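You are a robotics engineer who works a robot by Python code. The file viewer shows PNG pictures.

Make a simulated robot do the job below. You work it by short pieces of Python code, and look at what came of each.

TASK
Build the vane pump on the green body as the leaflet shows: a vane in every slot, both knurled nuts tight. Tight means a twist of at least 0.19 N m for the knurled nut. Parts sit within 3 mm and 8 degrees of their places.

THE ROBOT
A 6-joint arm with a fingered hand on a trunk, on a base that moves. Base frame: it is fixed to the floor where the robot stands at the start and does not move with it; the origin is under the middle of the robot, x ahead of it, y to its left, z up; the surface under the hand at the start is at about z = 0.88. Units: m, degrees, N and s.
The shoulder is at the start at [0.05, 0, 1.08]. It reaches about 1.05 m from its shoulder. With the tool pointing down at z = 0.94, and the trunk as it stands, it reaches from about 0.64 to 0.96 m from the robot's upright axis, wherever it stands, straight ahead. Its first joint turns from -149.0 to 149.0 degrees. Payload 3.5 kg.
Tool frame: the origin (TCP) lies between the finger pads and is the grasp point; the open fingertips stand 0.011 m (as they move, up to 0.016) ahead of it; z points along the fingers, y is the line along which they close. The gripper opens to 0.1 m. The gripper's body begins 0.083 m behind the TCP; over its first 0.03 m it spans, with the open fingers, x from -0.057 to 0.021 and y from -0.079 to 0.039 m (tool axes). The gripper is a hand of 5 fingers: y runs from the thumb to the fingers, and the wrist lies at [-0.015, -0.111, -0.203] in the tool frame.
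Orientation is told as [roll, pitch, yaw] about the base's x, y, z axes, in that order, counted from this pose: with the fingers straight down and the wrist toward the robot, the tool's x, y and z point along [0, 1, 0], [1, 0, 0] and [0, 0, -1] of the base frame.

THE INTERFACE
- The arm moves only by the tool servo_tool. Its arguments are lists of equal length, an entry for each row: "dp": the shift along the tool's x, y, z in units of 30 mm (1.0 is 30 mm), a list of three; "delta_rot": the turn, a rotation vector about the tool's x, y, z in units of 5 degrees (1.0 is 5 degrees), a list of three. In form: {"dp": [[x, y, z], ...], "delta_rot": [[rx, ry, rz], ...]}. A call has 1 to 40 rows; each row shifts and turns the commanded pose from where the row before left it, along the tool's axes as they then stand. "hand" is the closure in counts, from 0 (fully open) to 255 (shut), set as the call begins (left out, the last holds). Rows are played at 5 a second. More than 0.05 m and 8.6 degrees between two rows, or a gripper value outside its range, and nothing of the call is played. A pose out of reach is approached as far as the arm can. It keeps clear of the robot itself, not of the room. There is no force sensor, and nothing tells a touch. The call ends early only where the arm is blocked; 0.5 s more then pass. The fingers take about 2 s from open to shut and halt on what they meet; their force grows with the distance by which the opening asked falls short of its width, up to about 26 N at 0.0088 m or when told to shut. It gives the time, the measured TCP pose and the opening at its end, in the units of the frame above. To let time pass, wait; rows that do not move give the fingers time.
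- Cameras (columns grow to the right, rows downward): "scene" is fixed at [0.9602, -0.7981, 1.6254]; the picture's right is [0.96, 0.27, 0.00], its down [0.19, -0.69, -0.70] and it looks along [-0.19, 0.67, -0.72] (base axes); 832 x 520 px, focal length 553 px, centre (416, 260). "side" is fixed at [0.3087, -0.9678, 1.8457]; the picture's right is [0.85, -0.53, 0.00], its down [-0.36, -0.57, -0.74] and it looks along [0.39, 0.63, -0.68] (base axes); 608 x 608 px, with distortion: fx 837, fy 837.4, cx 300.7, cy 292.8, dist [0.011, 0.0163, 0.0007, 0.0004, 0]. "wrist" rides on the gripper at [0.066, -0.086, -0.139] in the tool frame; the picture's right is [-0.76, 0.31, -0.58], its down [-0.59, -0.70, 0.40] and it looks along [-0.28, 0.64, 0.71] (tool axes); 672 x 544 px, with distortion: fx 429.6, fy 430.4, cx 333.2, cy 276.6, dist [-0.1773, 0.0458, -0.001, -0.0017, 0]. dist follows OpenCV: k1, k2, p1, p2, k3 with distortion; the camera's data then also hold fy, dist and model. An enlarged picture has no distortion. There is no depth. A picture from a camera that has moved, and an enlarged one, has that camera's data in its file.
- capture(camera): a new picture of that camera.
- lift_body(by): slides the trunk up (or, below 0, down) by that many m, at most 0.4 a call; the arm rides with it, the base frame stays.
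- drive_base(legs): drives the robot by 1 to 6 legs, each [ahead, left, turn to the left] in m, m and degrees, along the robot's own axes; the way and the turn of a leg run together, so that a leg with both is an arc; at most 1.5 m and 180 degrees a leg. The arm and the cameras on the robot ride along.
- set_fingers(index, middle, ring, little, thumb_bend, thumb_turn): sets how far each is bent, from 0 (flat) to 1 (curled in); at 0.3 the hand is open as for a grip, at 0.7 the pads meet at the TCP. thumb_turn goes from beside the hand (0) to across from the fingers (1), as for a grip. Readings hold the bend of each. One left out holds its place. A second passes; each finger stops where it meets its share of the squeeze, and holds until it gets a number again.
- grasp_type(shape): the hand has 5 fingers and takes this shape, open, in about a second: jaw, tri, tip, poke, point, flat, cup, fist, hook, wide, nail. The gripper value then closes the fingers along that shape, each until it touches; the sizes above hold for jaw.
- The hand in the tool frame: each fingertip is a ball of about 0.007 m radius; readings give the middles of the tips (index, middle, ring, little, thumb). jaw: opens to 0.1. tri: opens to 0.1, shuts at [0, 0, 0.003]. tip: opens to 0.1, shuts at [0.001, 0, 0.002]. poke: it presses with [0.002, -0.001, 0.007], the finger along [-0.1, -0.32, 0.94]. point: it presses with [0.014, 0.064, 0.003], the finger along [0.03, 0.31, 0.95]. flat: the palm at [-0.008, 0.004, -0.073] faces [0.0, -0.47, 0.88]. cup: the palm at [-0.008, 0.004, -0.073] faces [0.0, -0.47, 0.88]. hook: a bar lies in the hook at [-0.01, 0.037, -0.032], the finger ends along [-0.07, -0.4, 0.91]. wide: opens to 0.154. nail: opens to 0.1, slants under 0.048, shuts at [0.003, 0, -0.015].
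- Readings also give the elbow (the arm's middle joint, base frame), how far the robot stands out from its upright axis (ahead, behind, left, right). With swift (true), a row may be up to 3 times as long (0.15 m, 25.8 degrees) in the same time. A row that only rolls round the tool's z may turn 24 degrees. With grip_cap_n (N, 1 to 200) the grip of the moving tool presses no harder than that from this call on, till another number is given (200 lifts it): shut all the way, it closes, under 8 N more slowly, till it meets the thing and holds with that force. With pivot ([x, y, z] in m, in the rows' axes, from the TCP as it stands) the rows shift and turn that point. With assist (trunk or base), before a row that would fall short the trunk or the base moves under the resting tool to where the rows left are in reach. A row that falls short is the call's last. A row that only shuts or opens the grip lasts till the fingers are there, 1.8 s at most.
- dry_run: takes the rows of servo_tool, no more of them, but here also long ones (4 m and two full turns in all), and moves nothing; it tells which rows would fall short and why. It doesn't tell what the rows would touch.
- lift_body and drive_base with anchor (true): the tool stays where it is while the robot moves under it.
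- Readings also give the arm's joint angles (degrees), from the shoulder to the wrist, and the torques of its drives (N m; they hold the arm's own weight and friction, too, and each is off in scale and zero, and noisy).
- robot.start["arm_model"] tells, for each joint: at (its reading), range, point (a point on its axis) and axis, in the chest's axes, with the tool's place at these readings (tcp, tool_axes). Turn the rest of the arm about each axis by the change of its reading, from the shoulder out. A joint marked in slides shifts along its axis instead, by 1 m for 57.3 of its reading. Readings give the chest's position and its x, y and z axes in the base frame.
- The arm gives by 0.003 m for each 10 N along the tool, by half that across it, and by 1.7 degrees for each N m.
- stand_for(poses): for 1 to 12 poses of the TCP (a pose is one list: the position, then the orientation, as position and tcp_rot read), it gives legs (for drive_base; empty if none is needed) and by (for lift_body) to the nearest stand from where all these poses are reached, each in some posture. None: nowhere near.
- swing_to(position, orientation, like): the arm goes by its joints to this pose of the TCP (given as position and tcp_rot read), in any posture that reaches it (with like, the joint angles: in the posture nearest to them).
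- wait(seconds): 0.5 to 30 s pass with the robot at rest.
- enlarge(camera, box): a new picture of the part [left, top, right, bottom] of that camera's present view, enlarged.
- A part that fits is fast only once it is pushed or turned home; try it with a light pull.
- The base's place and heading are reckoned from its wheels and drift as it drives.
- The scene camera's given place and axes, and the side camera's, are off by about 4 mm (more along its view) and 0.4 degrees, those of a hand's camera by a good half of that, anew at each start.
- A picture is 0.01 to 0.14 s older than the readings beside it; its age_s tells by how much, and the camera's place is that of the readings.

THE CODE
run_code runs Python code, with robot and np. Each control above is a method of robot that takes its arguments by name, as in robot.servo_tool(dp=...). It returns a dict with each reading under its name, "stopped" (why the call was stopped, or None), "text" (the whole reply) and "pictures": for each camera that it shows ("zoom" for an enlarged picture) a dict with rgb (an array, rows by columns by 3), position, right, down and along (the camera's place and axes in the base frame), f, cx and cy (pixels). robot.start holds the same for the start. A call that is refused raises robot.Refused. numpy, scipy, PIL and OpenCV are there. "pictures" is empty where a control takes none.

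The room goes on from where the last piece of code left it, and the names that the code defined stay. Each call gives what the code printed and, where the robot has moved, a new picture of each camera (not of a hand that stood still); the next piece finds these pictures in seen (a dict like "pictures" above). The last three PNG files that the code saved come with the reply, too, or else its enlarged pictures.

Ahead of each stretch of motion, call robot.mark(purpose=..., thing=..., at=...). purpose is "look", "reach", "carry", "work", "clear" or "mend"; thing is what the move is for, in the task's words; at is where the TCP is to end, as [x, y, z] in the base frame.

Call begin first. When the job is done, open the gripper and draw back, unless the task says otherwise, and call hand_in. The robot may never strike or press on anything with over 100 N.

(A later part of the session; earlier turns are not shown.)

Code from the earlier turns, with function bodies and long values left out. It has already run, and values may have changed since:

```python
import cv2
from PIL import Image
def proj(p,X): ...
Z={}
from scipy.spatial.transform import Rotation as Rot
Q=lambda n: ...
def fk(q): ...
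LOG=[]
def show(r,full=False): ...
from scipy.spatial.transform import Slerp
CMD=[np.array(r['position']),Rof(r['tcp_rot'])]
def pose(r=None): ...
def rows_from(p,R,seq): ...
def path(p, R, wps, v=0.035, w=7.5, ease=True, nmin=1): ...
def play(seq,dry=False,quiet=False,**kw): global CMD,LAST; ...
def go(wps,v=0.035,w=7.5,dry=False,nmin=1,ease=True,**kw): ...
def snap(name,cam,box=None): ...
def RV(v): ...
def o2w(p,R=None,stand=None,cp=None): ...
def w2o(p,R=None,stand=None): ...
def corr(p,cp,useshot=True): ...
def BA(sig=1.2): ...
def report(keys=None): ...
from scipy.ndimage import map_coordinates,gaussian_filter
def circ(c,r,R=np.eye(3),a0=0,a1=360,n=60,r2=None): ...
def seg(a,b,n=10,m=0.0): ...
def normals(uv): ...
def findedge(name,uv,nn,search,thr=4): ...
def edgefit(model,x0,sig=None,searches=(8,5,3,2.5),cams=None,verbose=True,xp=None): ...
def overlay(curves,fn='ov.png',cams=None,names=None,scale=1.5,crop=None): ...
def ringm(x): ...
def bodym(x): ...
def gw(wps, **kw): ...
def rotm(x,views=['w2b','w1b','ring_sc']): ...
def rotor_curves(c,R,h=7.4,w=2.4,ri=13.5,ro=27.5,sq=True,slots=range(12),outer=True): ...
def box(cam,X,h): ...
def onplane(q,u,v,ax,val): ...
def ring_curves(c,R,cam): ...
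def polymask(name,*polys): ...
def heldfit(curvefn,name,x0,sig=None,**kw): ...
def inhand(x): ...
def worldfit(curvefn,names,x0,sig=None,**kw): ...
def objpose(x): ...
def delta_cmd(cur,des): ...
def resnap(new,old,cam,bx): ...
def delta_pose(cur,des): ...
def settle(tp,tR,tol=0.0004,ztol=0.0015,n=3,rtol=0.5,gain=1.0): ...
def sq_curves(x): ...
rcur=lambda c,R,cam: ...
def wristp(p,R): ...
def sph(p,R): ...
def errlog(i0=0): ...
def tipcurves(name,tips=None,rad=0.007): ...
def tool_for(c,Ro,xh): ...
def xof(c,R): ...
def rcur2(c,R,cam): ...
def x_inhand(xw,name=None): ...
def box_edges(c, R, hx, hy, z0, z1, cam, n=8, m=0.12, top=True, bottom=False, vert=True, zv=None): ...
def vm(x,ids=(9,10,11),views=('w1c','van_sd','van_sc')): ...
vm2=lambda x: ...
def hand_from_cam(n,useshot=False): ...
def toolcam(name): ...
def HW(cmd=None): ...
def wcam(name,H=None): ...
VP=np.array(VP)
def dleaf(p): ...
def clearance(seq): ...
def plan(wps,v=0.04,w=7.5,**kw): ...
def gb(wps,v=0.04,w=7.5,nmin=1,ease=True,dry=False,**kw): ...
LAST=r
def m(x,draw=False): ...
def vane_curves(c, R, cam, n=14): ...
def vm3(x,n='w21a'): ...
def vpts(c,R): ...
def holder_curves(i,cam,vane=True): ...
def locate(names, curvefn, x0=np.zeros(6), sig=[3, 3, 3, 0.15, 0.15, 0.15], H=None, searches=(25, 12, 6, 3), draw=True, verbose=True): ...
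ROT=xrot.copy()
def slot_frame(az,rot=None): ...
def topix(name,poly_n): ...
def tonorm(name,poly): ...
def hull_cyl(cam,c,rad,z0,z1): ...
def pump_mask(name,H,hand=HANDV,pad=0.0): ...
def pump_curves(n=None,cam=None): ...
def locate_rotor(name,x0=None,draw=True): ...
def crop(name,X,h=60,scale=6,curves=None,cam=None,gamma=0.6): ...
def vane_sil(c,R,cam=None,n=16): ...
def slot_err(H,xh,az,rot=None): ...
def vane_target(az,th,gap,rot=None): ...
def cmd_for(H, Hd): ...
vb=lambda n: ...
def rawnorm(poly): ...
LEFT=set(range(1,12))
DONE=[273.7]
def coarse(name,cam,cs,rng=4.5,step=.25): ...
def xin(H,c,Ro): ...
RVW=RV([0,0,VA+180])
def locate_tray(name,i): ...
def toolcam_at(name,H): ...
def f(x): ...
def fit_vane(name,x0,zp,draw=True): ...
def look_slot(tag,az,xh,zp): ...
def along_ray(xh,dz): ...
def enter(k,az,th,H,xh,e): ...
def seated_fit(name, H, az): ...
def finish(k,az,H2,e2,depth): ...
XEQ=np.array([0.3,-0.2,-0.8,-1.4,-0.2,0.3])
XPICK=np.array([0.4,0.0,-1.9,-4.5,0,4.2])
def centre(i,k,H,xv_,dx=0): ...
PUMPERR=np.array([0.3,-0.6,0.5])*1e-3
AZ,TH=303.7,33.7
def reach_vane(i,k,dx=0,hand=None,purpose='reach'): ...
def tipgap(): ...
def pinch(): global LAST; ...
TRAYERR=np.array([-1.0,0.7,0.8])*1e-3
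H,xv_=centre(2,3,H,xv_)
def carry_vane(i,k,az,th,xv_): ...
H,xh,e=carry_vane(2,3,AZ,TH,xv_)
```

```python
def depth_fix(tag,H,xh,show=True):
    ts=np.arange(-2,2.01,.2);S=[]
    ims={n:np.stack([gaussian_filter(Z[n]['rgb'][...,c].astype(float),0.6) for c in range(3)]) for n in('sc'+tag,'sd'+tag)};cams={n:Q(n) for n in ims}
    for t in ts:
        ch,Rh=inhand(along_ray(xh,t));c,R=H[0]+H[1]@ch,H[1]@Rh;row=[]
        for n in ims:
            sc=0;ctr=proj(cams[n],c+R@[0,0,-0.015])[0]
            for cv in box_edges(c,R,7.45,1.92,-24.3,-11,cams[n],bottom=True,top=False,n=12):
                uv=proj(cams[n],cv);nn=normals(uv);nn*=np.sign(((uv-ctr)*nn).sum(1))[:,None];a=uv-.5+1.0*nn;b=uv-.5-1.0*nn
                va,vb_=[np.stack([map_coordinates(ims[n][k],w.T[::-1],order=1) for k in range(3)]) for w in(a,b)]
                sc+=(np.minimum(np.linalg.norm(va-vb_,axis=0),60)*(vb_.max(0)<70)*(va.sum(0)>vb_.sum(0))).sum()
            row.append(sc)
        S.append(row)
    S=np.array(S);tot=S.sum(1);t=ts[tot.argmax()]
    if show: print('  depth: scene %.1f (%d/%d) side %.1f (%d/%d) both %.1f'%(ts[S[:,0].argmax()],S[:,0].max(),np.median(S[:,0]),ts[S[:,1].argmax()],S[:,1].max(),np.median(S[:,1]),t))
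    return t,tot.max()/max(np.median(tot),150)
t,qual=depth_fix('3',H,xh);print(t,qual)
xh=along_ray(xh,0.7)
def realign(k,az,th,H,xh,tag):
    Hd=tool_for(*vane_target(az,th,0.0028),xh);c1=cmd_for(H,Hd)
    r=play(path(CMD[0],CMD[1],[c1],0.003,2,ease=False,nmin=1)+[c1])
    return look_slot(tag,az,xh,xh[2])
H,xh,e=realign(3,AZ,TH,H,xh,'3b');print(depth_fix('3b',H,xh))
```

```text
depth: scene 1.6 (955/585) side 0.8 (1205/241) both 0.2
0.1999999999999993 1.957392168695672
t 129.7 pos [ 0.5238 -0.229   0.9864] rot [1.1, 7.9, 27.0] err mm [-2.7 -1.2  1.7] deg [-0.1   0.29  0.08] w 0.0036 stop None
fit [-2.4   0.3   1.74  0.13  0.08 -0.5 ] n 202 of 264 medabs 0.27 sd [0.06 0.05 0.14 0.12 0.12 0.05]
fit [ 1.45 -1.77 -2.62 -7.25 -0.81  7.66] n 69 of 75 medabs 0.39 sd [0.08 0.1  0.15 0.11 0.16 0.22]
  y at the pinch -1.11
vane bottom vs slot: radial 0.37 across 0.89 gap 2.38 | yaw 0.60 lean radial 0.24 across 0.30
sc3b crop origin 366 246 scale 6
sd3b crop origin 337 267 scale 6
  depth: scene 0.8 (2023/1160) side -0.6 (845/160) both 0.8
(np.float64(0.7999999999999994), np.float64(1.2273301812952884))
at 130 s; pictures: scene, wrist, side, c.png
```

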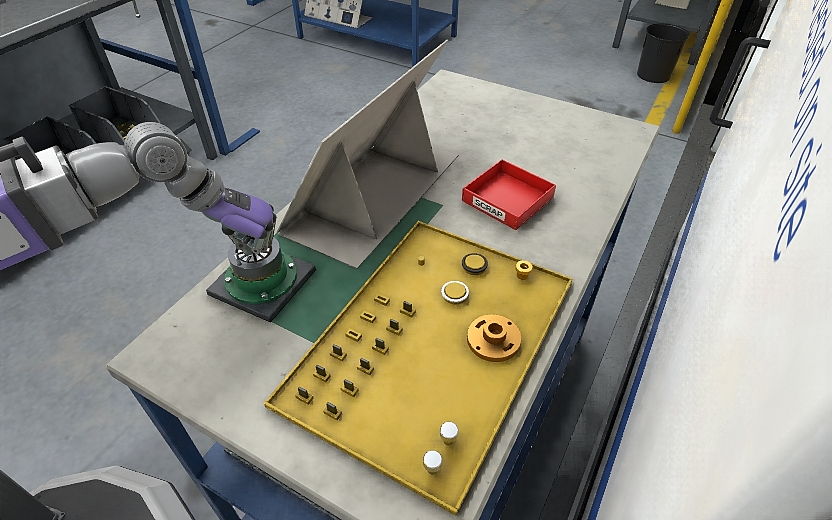

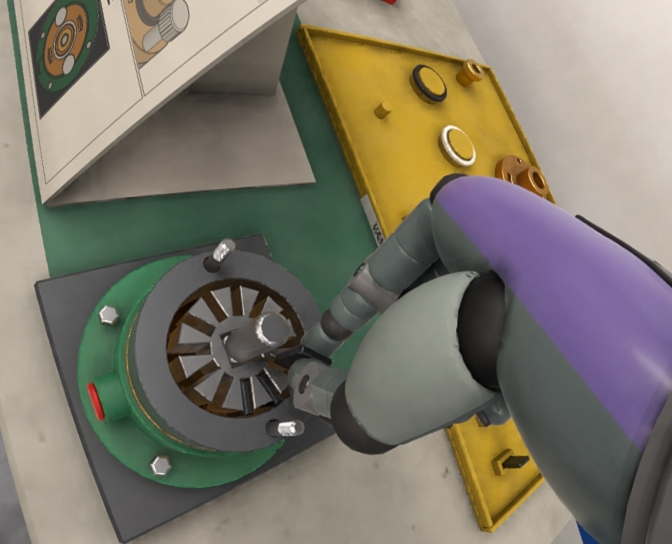

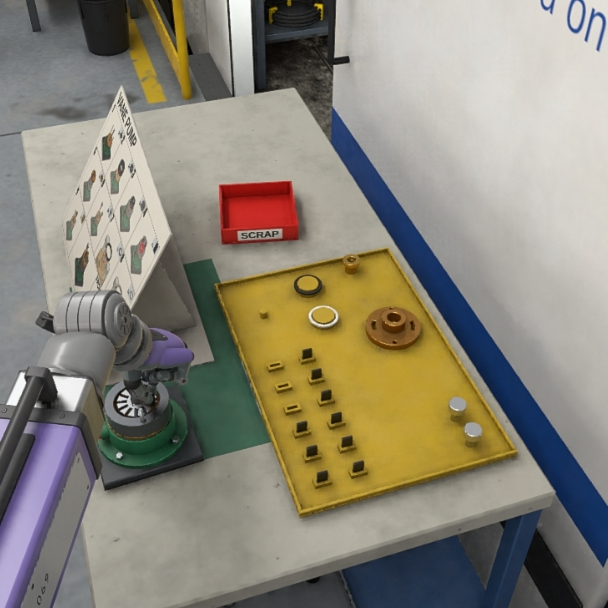

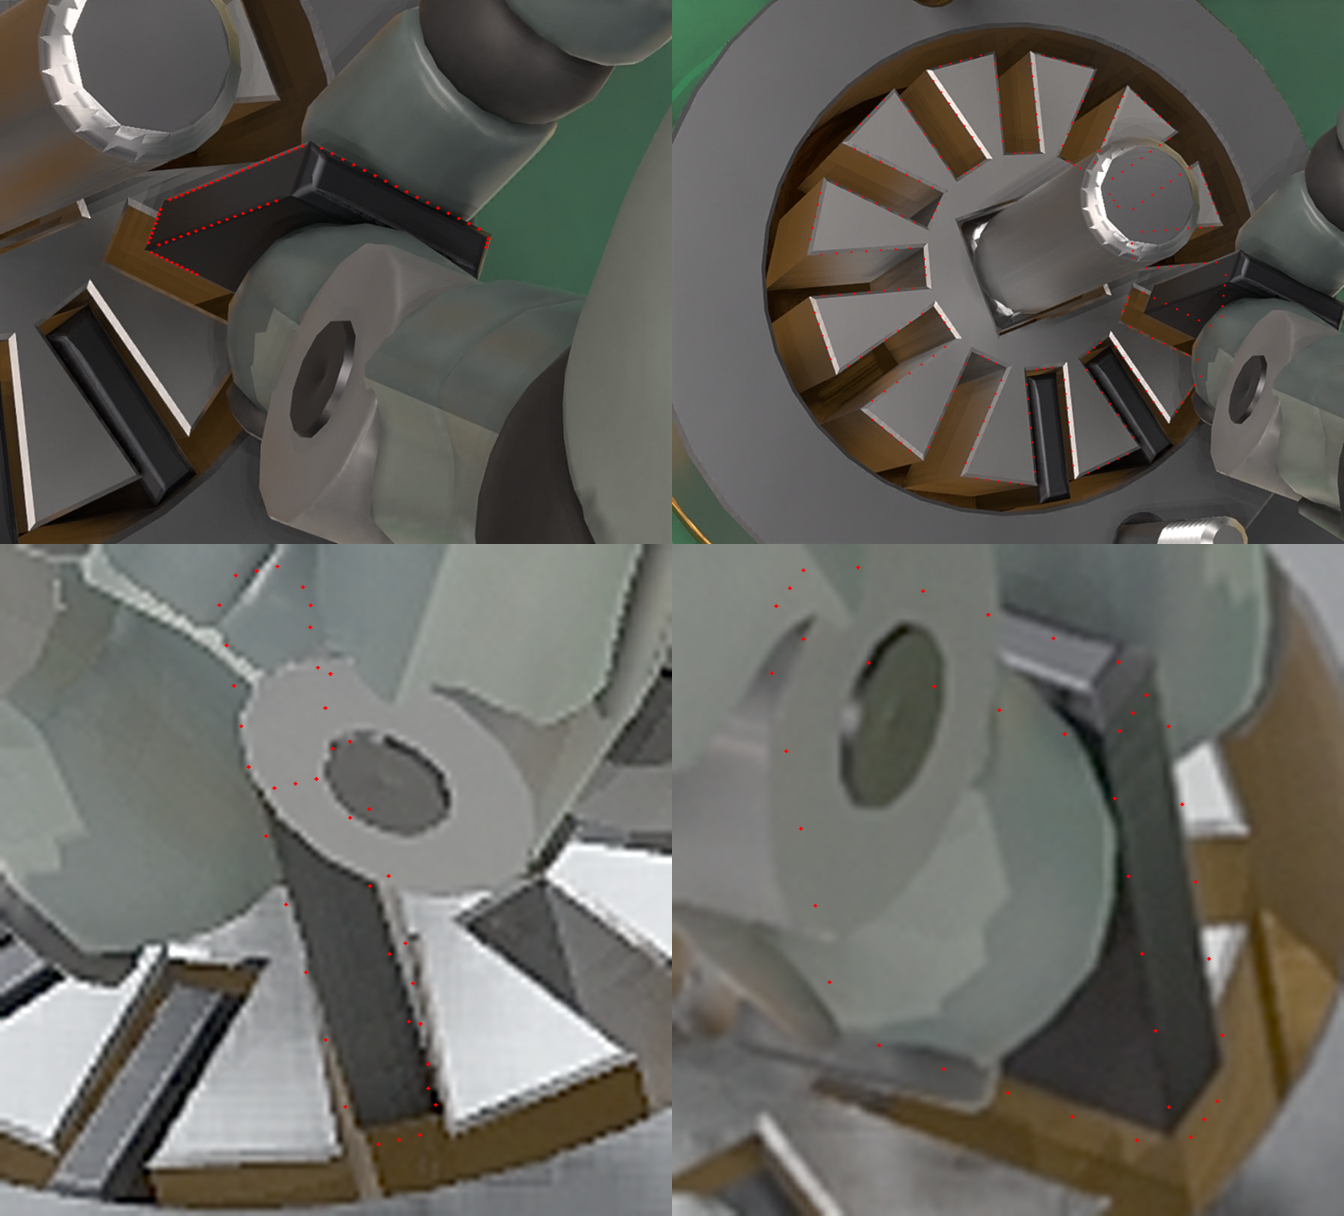

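```python
def shift_in_grip(n0,n1,xh):
    q=toolcam(n0);ch,Rh=inhand(xh);u,v=proj(q,ch+Rh@np.array([0.005,0,-0.001]))[0].astype(int)
    g=lambda n:cv2.GaussianBlur(cv2.cvtColor(Z[n]['rgb'],cv2.COLOR_RGB2GRAY).astype(np.float32),(0,0),1.5)
    t=g(n0)[v-35:v+25,u-35:u+60];res=cv2.matchTemplate(g(n1)[max(v-95,0):v+85,u-95:u+120],t,cv2.TM_CCOEFF_NORMED);_,mx,_,loc=cv2.minMaxLoc(res)
    d=np.array([loc[0]-60,loc[1]+max(v-95,0)-(v-35)])/15.;print('  shift in grip (mm in picture)',np.round(d,2),'match %.2f'%mx);return np.linalg.norm(d),mx
H2,e2=enter(3,AZ,TH,H,xh,e);sh=shift_in_grip('a3b','ia3',xh)
```

```text
t 131.2 pos [ 0.5239 -0.2297  0.9783] rot [1.0, 7.4, 26.5] err mm [-1.5 -1.7 -0.1] deg [0.08 0.18 0.2 ] w 0.0036 stop None
fit [-0.74 -0.57  0.88  0.12  0.01 -0.43] n 194 of 264 medabs 0.32 sd [0.05 0.03 0.14 0.12 0.12 0.05]
hand vs wanted [ 1.66 -0.87 -0.86] torque 14.63
vane bottom vs slot: radial 1.67 across 0.92 gap -4.86 | yaw 0.08 lean radial -0.05 across -0.05
  shift in grip (mm in picture) [0.13 0.  ] match 1.00
at 131 s; pictures: scene, wrist, side, in.png
```

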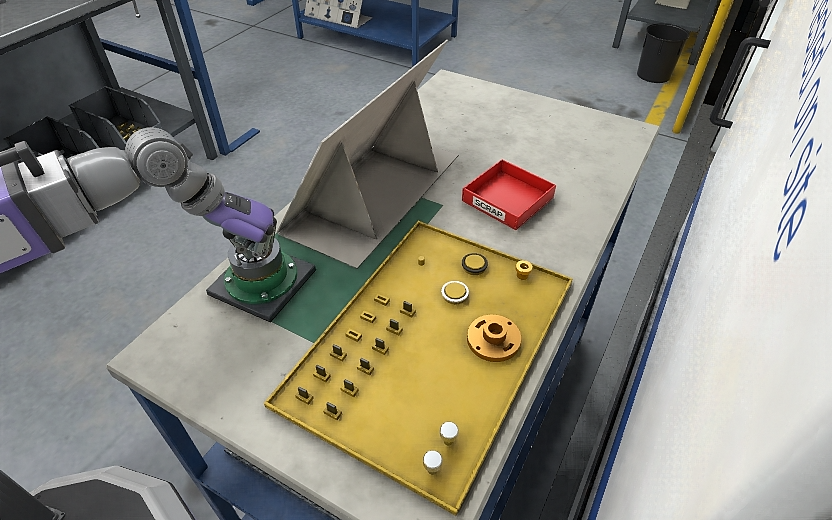

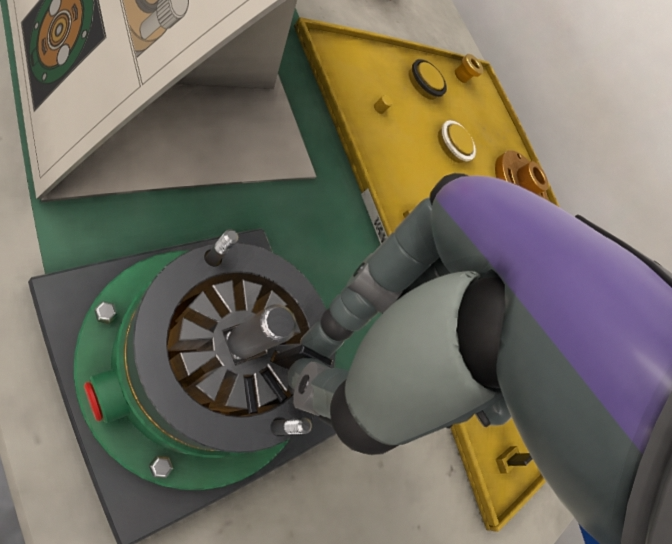

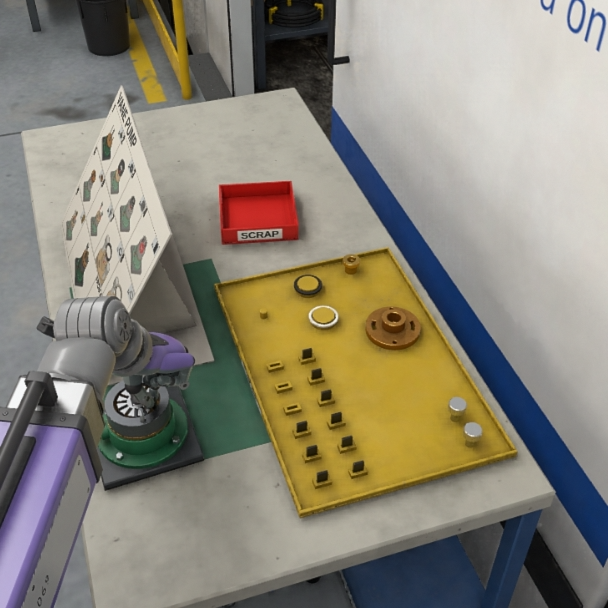

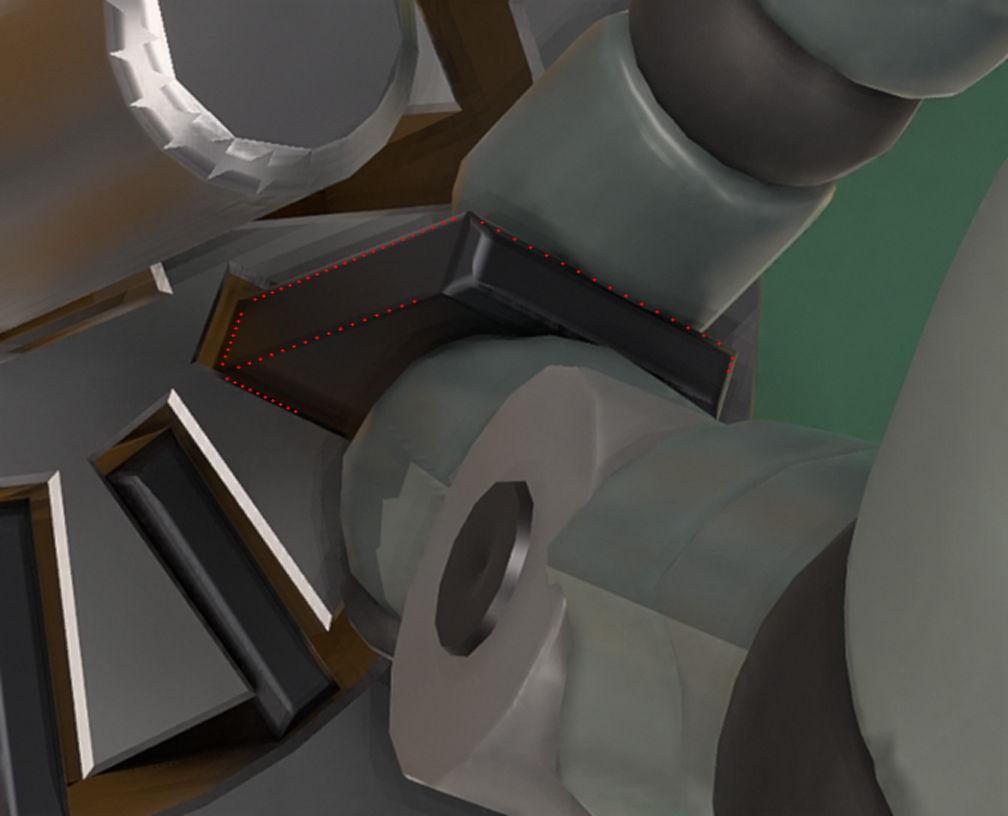

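```python
def finish(k,az,H2,e2,depth):
    d=max(depth*1e-3+e2[2]*1e-3,0);a=slot_frame(az)[1];lat=-(RV([0,0,a])@np.r_[e2[:2]-np.clip(e2[:2],[-.6,-.4],[.6,.4]),0])*1e-3
    if d>0.0007 or np.linalg.norm(lat)>0.0005: r=go([(CMD[0]-[0,0,d]+lat,CMD[1])],v=0.002)
    else: d=0;lat=lat*0
    robot.mark(purpose='clear',thing='vane %d'%k,at=(pose()[0]+[0,0,0.04]).tolist())
    r=go([tuple(CMD)],hand=214)
    n='r%d'%k;snap(n,'wrist',[250,320,363,411]);DONE.append(az)
    Image.fromarray(Z[n]['rgb']).save('rel.png')
    b=seated_fit(n,(H2[0]-[0,0,d]+lat,H2[1]),az);print('brightness up the slot',b);return b
b=finish(3,AZ,H2,e2,6.5)
assert b[5:12].mean()>b[:2].mean()+15
XEQ=np.array([0.2,-0.2,-0.5,-1.8,-0.4,0.8]);TRAYERR=np.array([-1.0,1.4,0.9])*1e-3;PUMPERR=np.array([-0.7,-0.2,1.0])*1e-3
def fetch(i,k,az,th,dx=0):
    H,xv_=reach_vane(i,k,dx);H,xv_=centre(i,k,H,xv_,dx)
    assert abs(xv_[1])<1.5 and abs(xv_[0]-.4-dx)<1.8 and -3.8<xv_[2]<-0.4
    pinch();H,xh,e=carry_vane(i,k,az,th,xv_);print(depth_fix(str(k),H,xh));return H,xh,e
AZ,TH=333.7,63.7
H,xh,e=fetch(3,4,AZ,TH)
```

```text
t 132.0 pos [ 0.5226 -0.2284  0.9769] rot [0.9, 7.3, 26.5] err mm [-1.8 -1.   0.2] deg [0.03 0.05 0.21] w 0.0036 stop None
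t 137.2 pos [ 0.5244 -0.2271  0.9767] rot [1.0, 7.4, 26.4] err mm [ 0.   0.3 -0. ] deg [0.08 0.18 0.1 ] w 0.024 stop None
brightness up the slot [31 50 49 67 62 79 73 66 66 67 61 66 68 61 62 65 59 60 63 57 57]
t 141.0 pos [ 0.7018 -0.3274  0.9089] rot [0.3, 4.6, 71.7] err mm [-1.2  0.1  1.1] deg [-0.15  0.21 -0.15] w 0.0255 stop None
gap 18.6
fit [-0.86  2.21  0.27  0.06  0.23 -0.13] n 389 of 810 medabs 0.41 sd [0.05 0.02 0.09 0.06 0.09 0.03]
vane in tool [ 0.29 -0.86 -2.47 -4.51 -0.24  4.32]
t 145.9 pos [ 0.7018 -0.3276  0.9087] rot [0.2, 4.6, 71.7] err mm [-1.2 -0.1  0.9] deg [-0.18  0.11 -0.14] w 0.0039 stop None
  waited; gap 1.9 0.0049
  waited; gap -0.5 0.0045
  waited; gap -0.5 0.0046
  waited; gap -0.5 0.0046
pinch gap -0.5 0.0046
t 151.7 pos [ 0.5273 -0.2193  0.9856] rot [0.9, 6.4, 58.6] err mm [-2.7 -0.6 -0.9] deg [-0.09  0.16  0.27] w 0.0046 stop None
[0.0014, 0.0065, 0.002] [0.0013, -0.007, 0.0022]
fit [-1.66  0.67 -0.76  0.14  0.11 -0.24] n 197 of 264 medabs 0.30 sd [0.06 0.04 0.14 0.11 0.12 0.05]
fit [ 0.18 -0.33 -2.92 -3.13 -1.45  7.22] n 73 of 75 medabs 0.29 sd [0.08 0.1  0.14 0.13 0.14 0.25]
  y at the pinch -0.02
vane bottom vs slot: radial -0.77 across -1.10 gap 1.73 | yaw 1.94 lean radial -0.36 across 3.17
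sc4 crop origin 400 230 scale 6
sd4 crop origin 345 232 scale 6
  depth: scene -0.0 (1473/606) side -0.0 (1220/413) both -0.0
(np.float64(-4.440892098500626e-16), np.float64(2.616540857208735))
at 152 s; pictures: scene, wrist, side, rel.png, c.png
```

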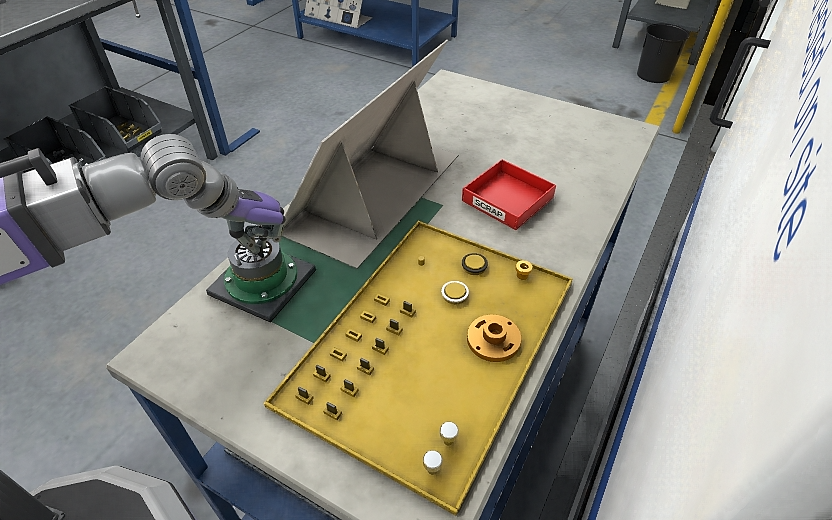

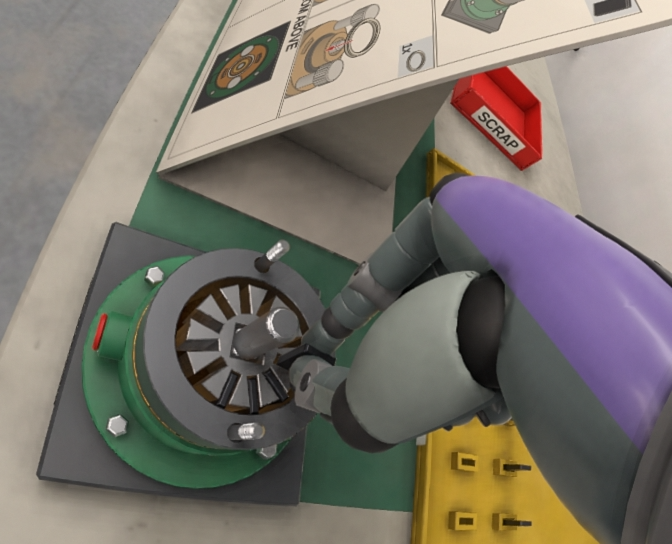

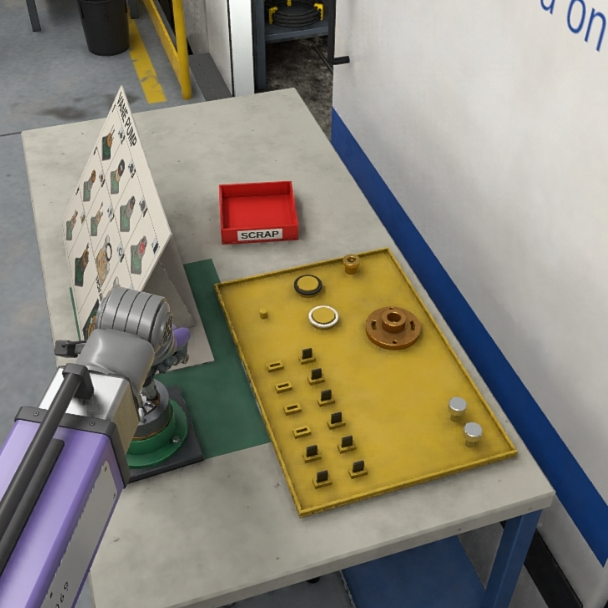

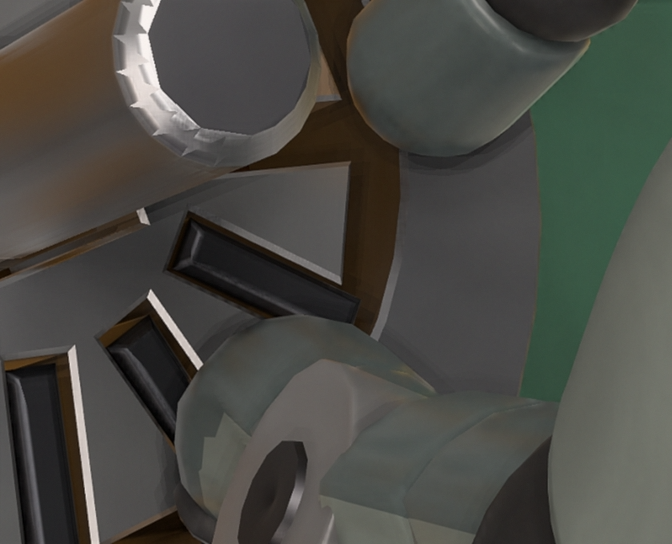

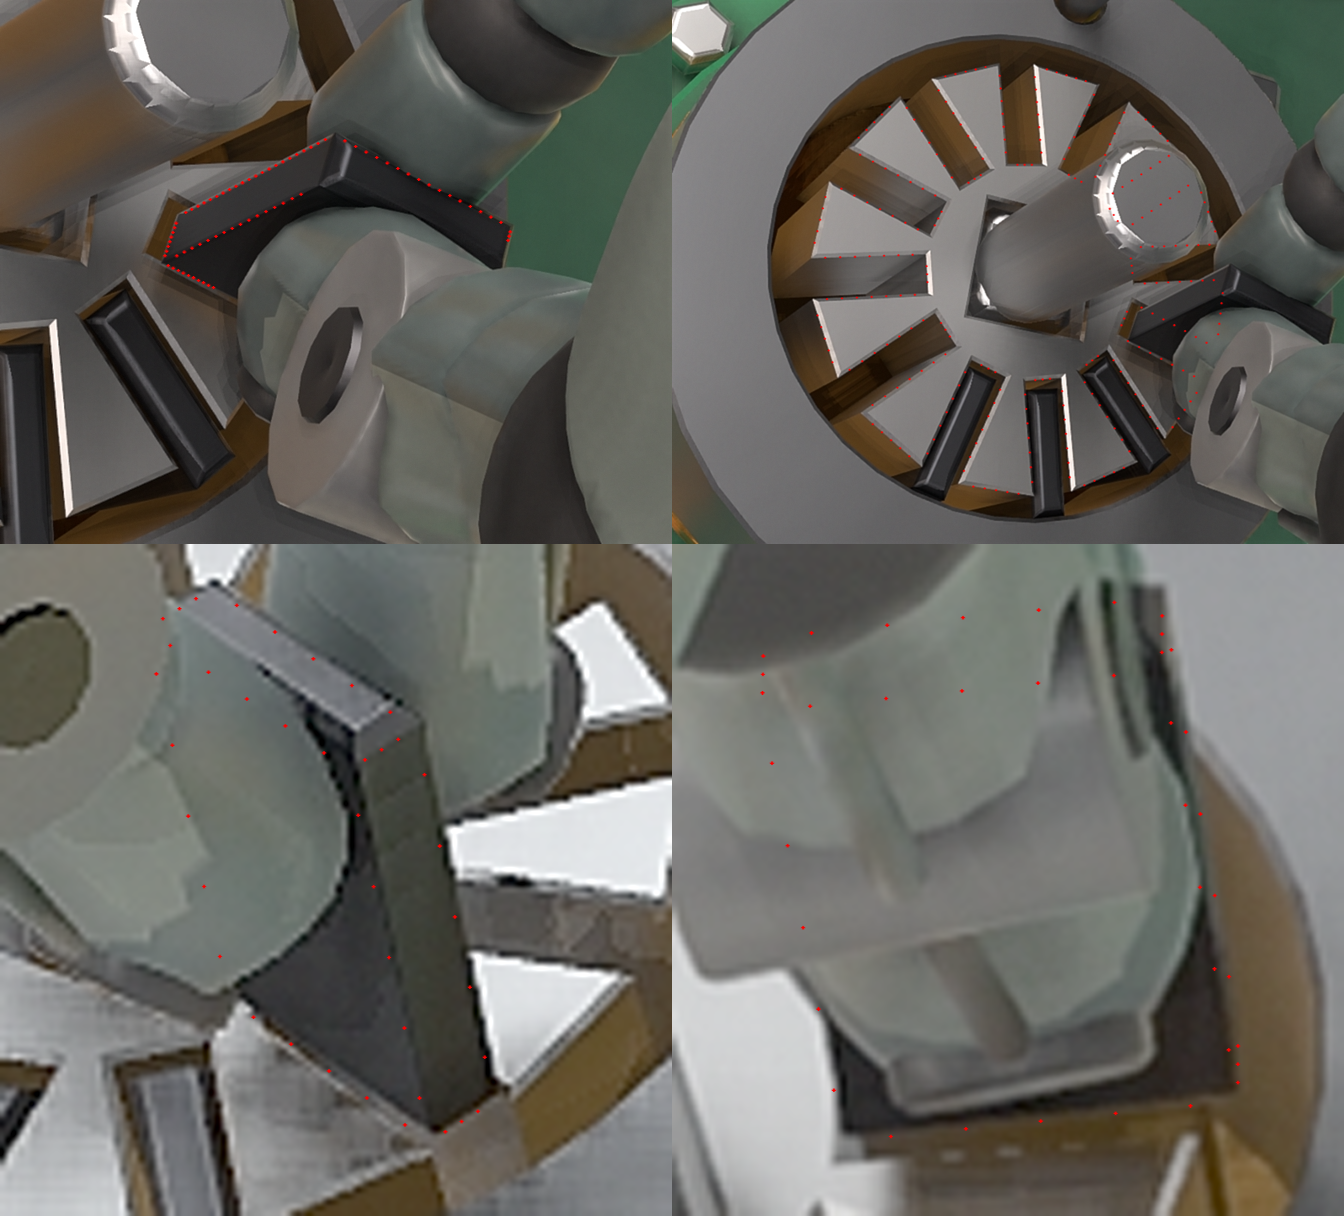

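```python
EMEAN=np.array([-0.5,-0.3,0.6])*1e-3
def enter(k,az,th,H,xh,e):
    g=min(max(e[2]*1e-3,0.0018),0.0025);relax=0.35*(EMEAN-(H[0]-HW()[0]))
    Hd=tool_for(*vane_target(az,th,g),xh);c1=cmd_for((H[0]+relax,H[1]),Hd);n=int(np.ceil((g+0.004)/0.0016))
    seq=path(CMD[0],CMD[1],[c1],0.002,2,ease=False,nmin=1)+[c1]+[(c1[0]-[0,0,(g+0.004)*j/n],c1[1]) for j in range(1,n+1)]
    r=play(seq)
    a,b='ia%d'%k,'ib%d'%k;snap(a,'wrist',[250,320,363,411])
    uv=proj(dict(wcam('w24b',HW()),**{k_:Z['S0wrist'][k_] for k_ in('f','fy','cx','cy','dist')}),ROT[:3]*1e-3)[0]
    snap(b,'wrist',[uv[0]-88,uv[1]-76,uv[0]+88,uv[1]+76])
    xl,H2=locate_rotor(b,draw=False);print('hand vs wanted',np.round((H2[0]-Hd[0])*1e3+[0,0,(g+0.004)*1e3],2),'torque',r['joint torques'][1])
    cw,Rw,e2=slot_err(H2,xh,az)
    q=toolcam(a);overlay([(a,cv) for cv in vane_sil(*inhand(xh))],'in.png',cams={a:q},scale=1)
    return H2,e2
def pinch():
    global LAST
    r=play([tuple(CMD)]*3,hand=255,grip_cap_n=10)
    for j in range(5):
        if tipgap()<2.2: break
        LAST=robot.wait(seconds=0.6);print('  waited; gap',tipgap(),LAST['grip_width'])
    print('pinch gap',tipgap(),LAST['grip_width']);assert tipgap()<3.0
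def insert(k,az,th,H,xh,e,depth,tag=None):
    tag=tag or str(k)
    if abs(e[1])>2.5 or abs(e[0])>2.5:
        tag+='b';H,xh,e=realign(k,az,th,H,xh,tag)
    H2,e2=enter(k,az,th,H,xh,e);sh,mx=shift_in_grip('a'+tag,'ia%d'%k,xh)
    assert sh<0.9 and mx>0.8 and e2[2]<-2.3,'check the entry'
    b=finish(k,az,H2,e2,depth);assert b[5:12].mean()>b[:2].mean()+12,'check the seat'
insert(4,AZ,TH,H,xh,e,8.5)
AZ,TH=3.7,93.7
H,xh,e=fetch(4,5,AZ,TH)
```

```text
t 153.3 pos [ 0.5274 -0.2194  0.9807] rot [1.6, 3.3, 56.4] err mm [-2.9 -0.5  0.4] deg [-0.08  0.23 -0.05] w 0.0043 stop None
fit [-1.87  1.04  1.11  0.12  0.13 -0.6 ] n 189 of 264 medabs 0.25 sd [0.06 0.04 0.14 0.11 0.12 0.05]
hand vs wanted [-0.62  0.71  1.39] torque 14.78
vane bottom vs slot: radial -0.87 across 0.36 gap -2.61 | yaw -0.36 lean radial 0.00 across 0.02
  shift in grip (mm in picture) [-0.27 -0.13] match 0.99
t 154.4 pos [ 0.5276 -0.2205  0.9753] rot [1.4, 3.5, 56.4] err mm [-3.  -1.5  0.9] deg [-0.35  0.17 -0.04] w 0.0043 stop None
t 155.3 pos [ 0.5278 -0.2202  0.9734] rot [1.4, 3.5, 56.4] err mm [-2.8 -1.2 -1. ] deg [-0.35  0.17 -0.04] w 0.0071 stop None
brightness up the slot [50 48 45 42 36 34 32 41 48 54 66 64 66 63 59 61 54 51 53 51 54]
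Traceback (most recent call last):
  File "code78", line 29, in <module>
    insert(4,AZ,TH,H,xh,e,8.5)
    ~~~~~~^^^^^^^^^^^^^^^^^^^^
  File "code78", line 28, in insert
    b=finish(k,az,H2,e2,depth);assert b[5:12].mean()>b[:2].mean()+12,'check the seat'
                                      ^^^^^^^^^^^^^^^^^^^^^^^^^^^^^^
AssertionError: check the seat
at 156 s; pictures: scene, wrist, side, in.png, rel.png
```

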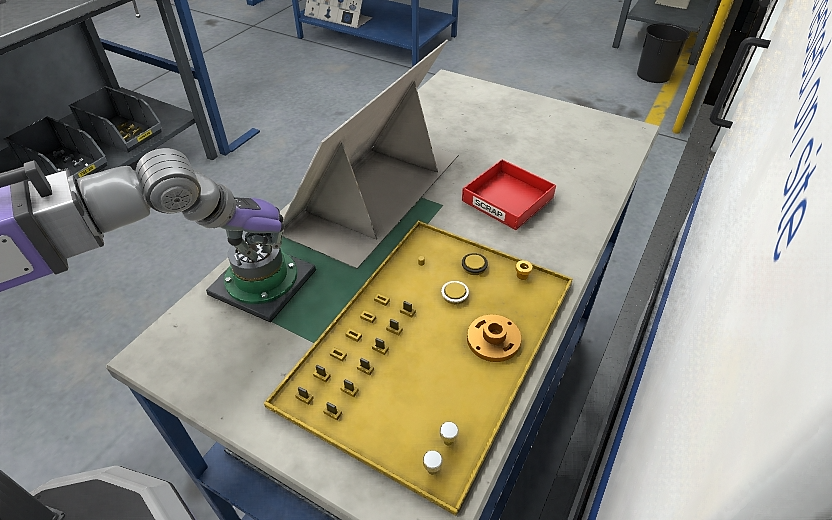

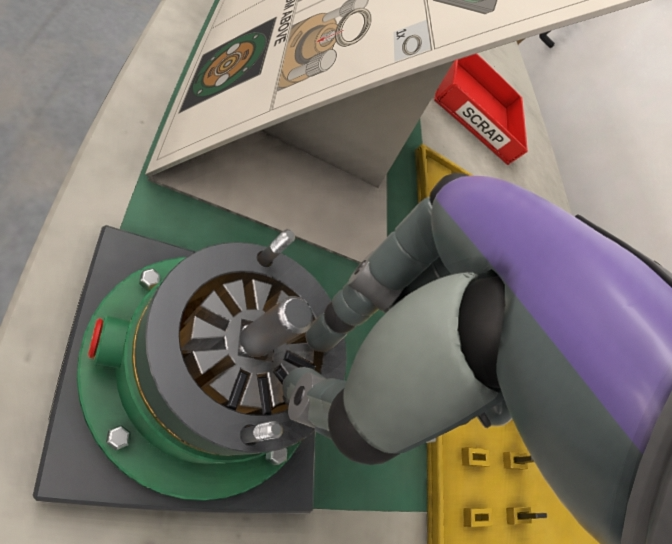

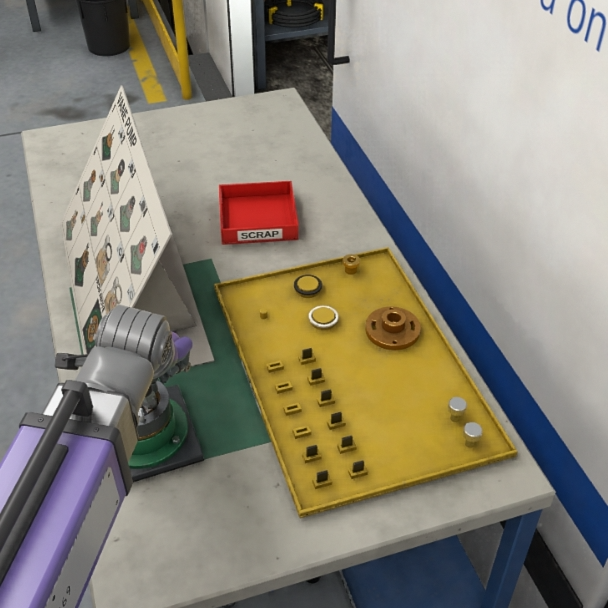

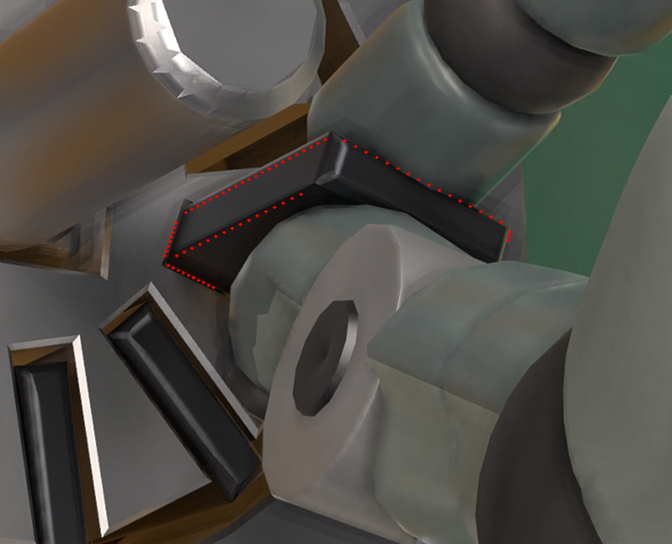

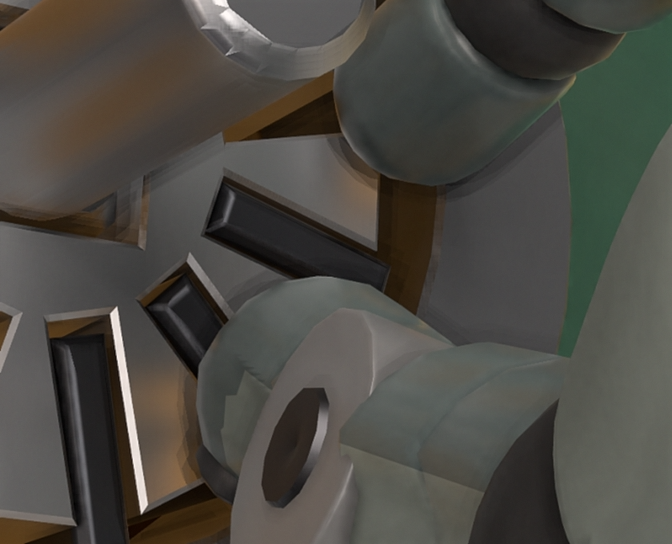

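```python
def rotor_box():
    uv=proj(dict(wcam('w24b',HW()),**{k_:Z['S0wrist'][k_] for k_ in('f','fy','cx','cy','dist')}),ROT[:3]*1e-3)[0]
    return [uv[0]-88,uv[1]-76,uv[0]+88,uv[1]+76]
def finish(k,az,H2,e2,depth):
    d=max(depth*1e-3+e2[2]*1e-3,0);a=slot_frame(az)[1];lat=-(RV([0,0,a])@np.r_[e2[:2]-np.clip(e2[:2],[-.6,-.4],[.6,.4]),0])*1e-3
    if d>0.0007 or np.linalg.norm(lat)>0.0005: r=go([(CMD[0]-[0,0,d]+lat,CMD[1])],v=0.002)
    robot.mark(purpose='clear',thing='vane %d'%k,at=(pose()[0]+[0,0,0.04]).tolist())
    r=go([tuple(CMD)],hand=214)
    n='r%d'%k;snap(n,'wrist',[250,320,363,411]);snap(n+'b','wrist',rotor_box());DONE.append(az)
    Image.fromarray(np.hstack([Z['ia%d'%k]['rgb'],Z[n]['rgb']])).save('rel.png')
    import os
    if os.path.exists('in.png'): os.remove('in.png')
    xl,H3=locate_rotor(n+'b',draw=False)
    b=seated_fit(n,H3,az);print('brightness up the slot',b);return b
snap('r4b','wrist',rotor_box());xl,H3=locate_rotor('r4b',draw=False);print(seated_fit('r4',H3,333.7))
ROT[5]+=0.3
AZ,TH=3.7,93.7
H,xh,e=fetch(4,5,AZ,TH)
```

```text
fit [-1.85  0.55  0.12  0.09  0.12 -0.61] n 178 of 264 medabs 0.22 sd [0.06 0.04 0.14 0.11 0.12 0.06]
[44 41 36 34 31 42 50 52 65 71 64 64 64 59 58 53 51 50 53 55 57]
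t 158.5 pos [ 0.6934 -0.3709  0.9086] rot [0.2, 4.3, 71.6] err mm [ 0.9 -0.7  0.8] deg [ 0.1   0.02 -0.24] w 0.0159 stop None
gap 16.9
fit [ 0.95  2.11  0.63  0.2   0.17 -0.31] n 389 of 810 medabs 0.42 sd [0.05 0.02 0.09 0.06 0.09 0.03]
vane in tool [ 2.04 -1.29 -2.06 -4.36 -0.23  4.5 ]
t 158.9 pos [ 0.6913 -0.3706  0.9092] rot [0.1, 4.3, 71.6] err mm [0.8 0.3 1.2] deg [ 0.07 -0.08 -0.23] w 0.0159 stop None
fit [ 0.79  1.96  0.42  0.16  0.17 -0.3 ] n 398 of 810 medabs 0.36 sd [0.05 0.02 0.09 0.06 0.09 0.03]
vane in tool [ 0.3   0.18 -2.13 -4.39 -0.21  4.5 ]
t 161.0 pos [ 0.6913 -0.3709  0.9092] rot [0.1, 4.4, 72.2] err mm [0.8 0.  1.2] deg [-0.02 -0.05  0.37] w 0.0089 stop None
  waited; gap 7.9 0.0083
  waited; gap 4.5 0.0067
  waited; gap 1.0 0.0004
pinch gap 1.0 0.0004
t 166.6 pos [ 0.5283 -0.2063  0.9866] rot [0.9, 6.0, 88.3] err mm [-4.1  0.7 -0.2] deg [ 0.05  0.17 -0.15] w 0.0 stop None
[0.0016, 0.0082, 0.0022] [-0.0005, -0.0063, 0.0018]
fit [-3.92  2.07  0.88  0.13  0.23 -0.52] n 201 of 264 medabs 0.35 sd [0.06 0.06 0.15 0.12 0.12 0.06]
fit [ 0.3  -0.04 -2.62 -4.75 -0.18  5.08] n 56 of 75 medabs 0.24 sd [0.08 0.1  0.15 0.13 0.15 0.27]
  y at the pinch 0.39
vane bottom vs slot: radial -3.18 across 2.17 gap 3.35 | yaw -0.75 lean radial 0.80 across 1.25
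sc5 crop origin 421 194 scale 6
sd5 crop origin 319 190 scale 6
  depth: scene 0.4 (1755/285) side -2.0 (0/0) both 0.4
(np.float64(0.39999999999999947), np.float64(6.142623249286754))
at 167 s; pictures: scene, wrist, side, c.png
```

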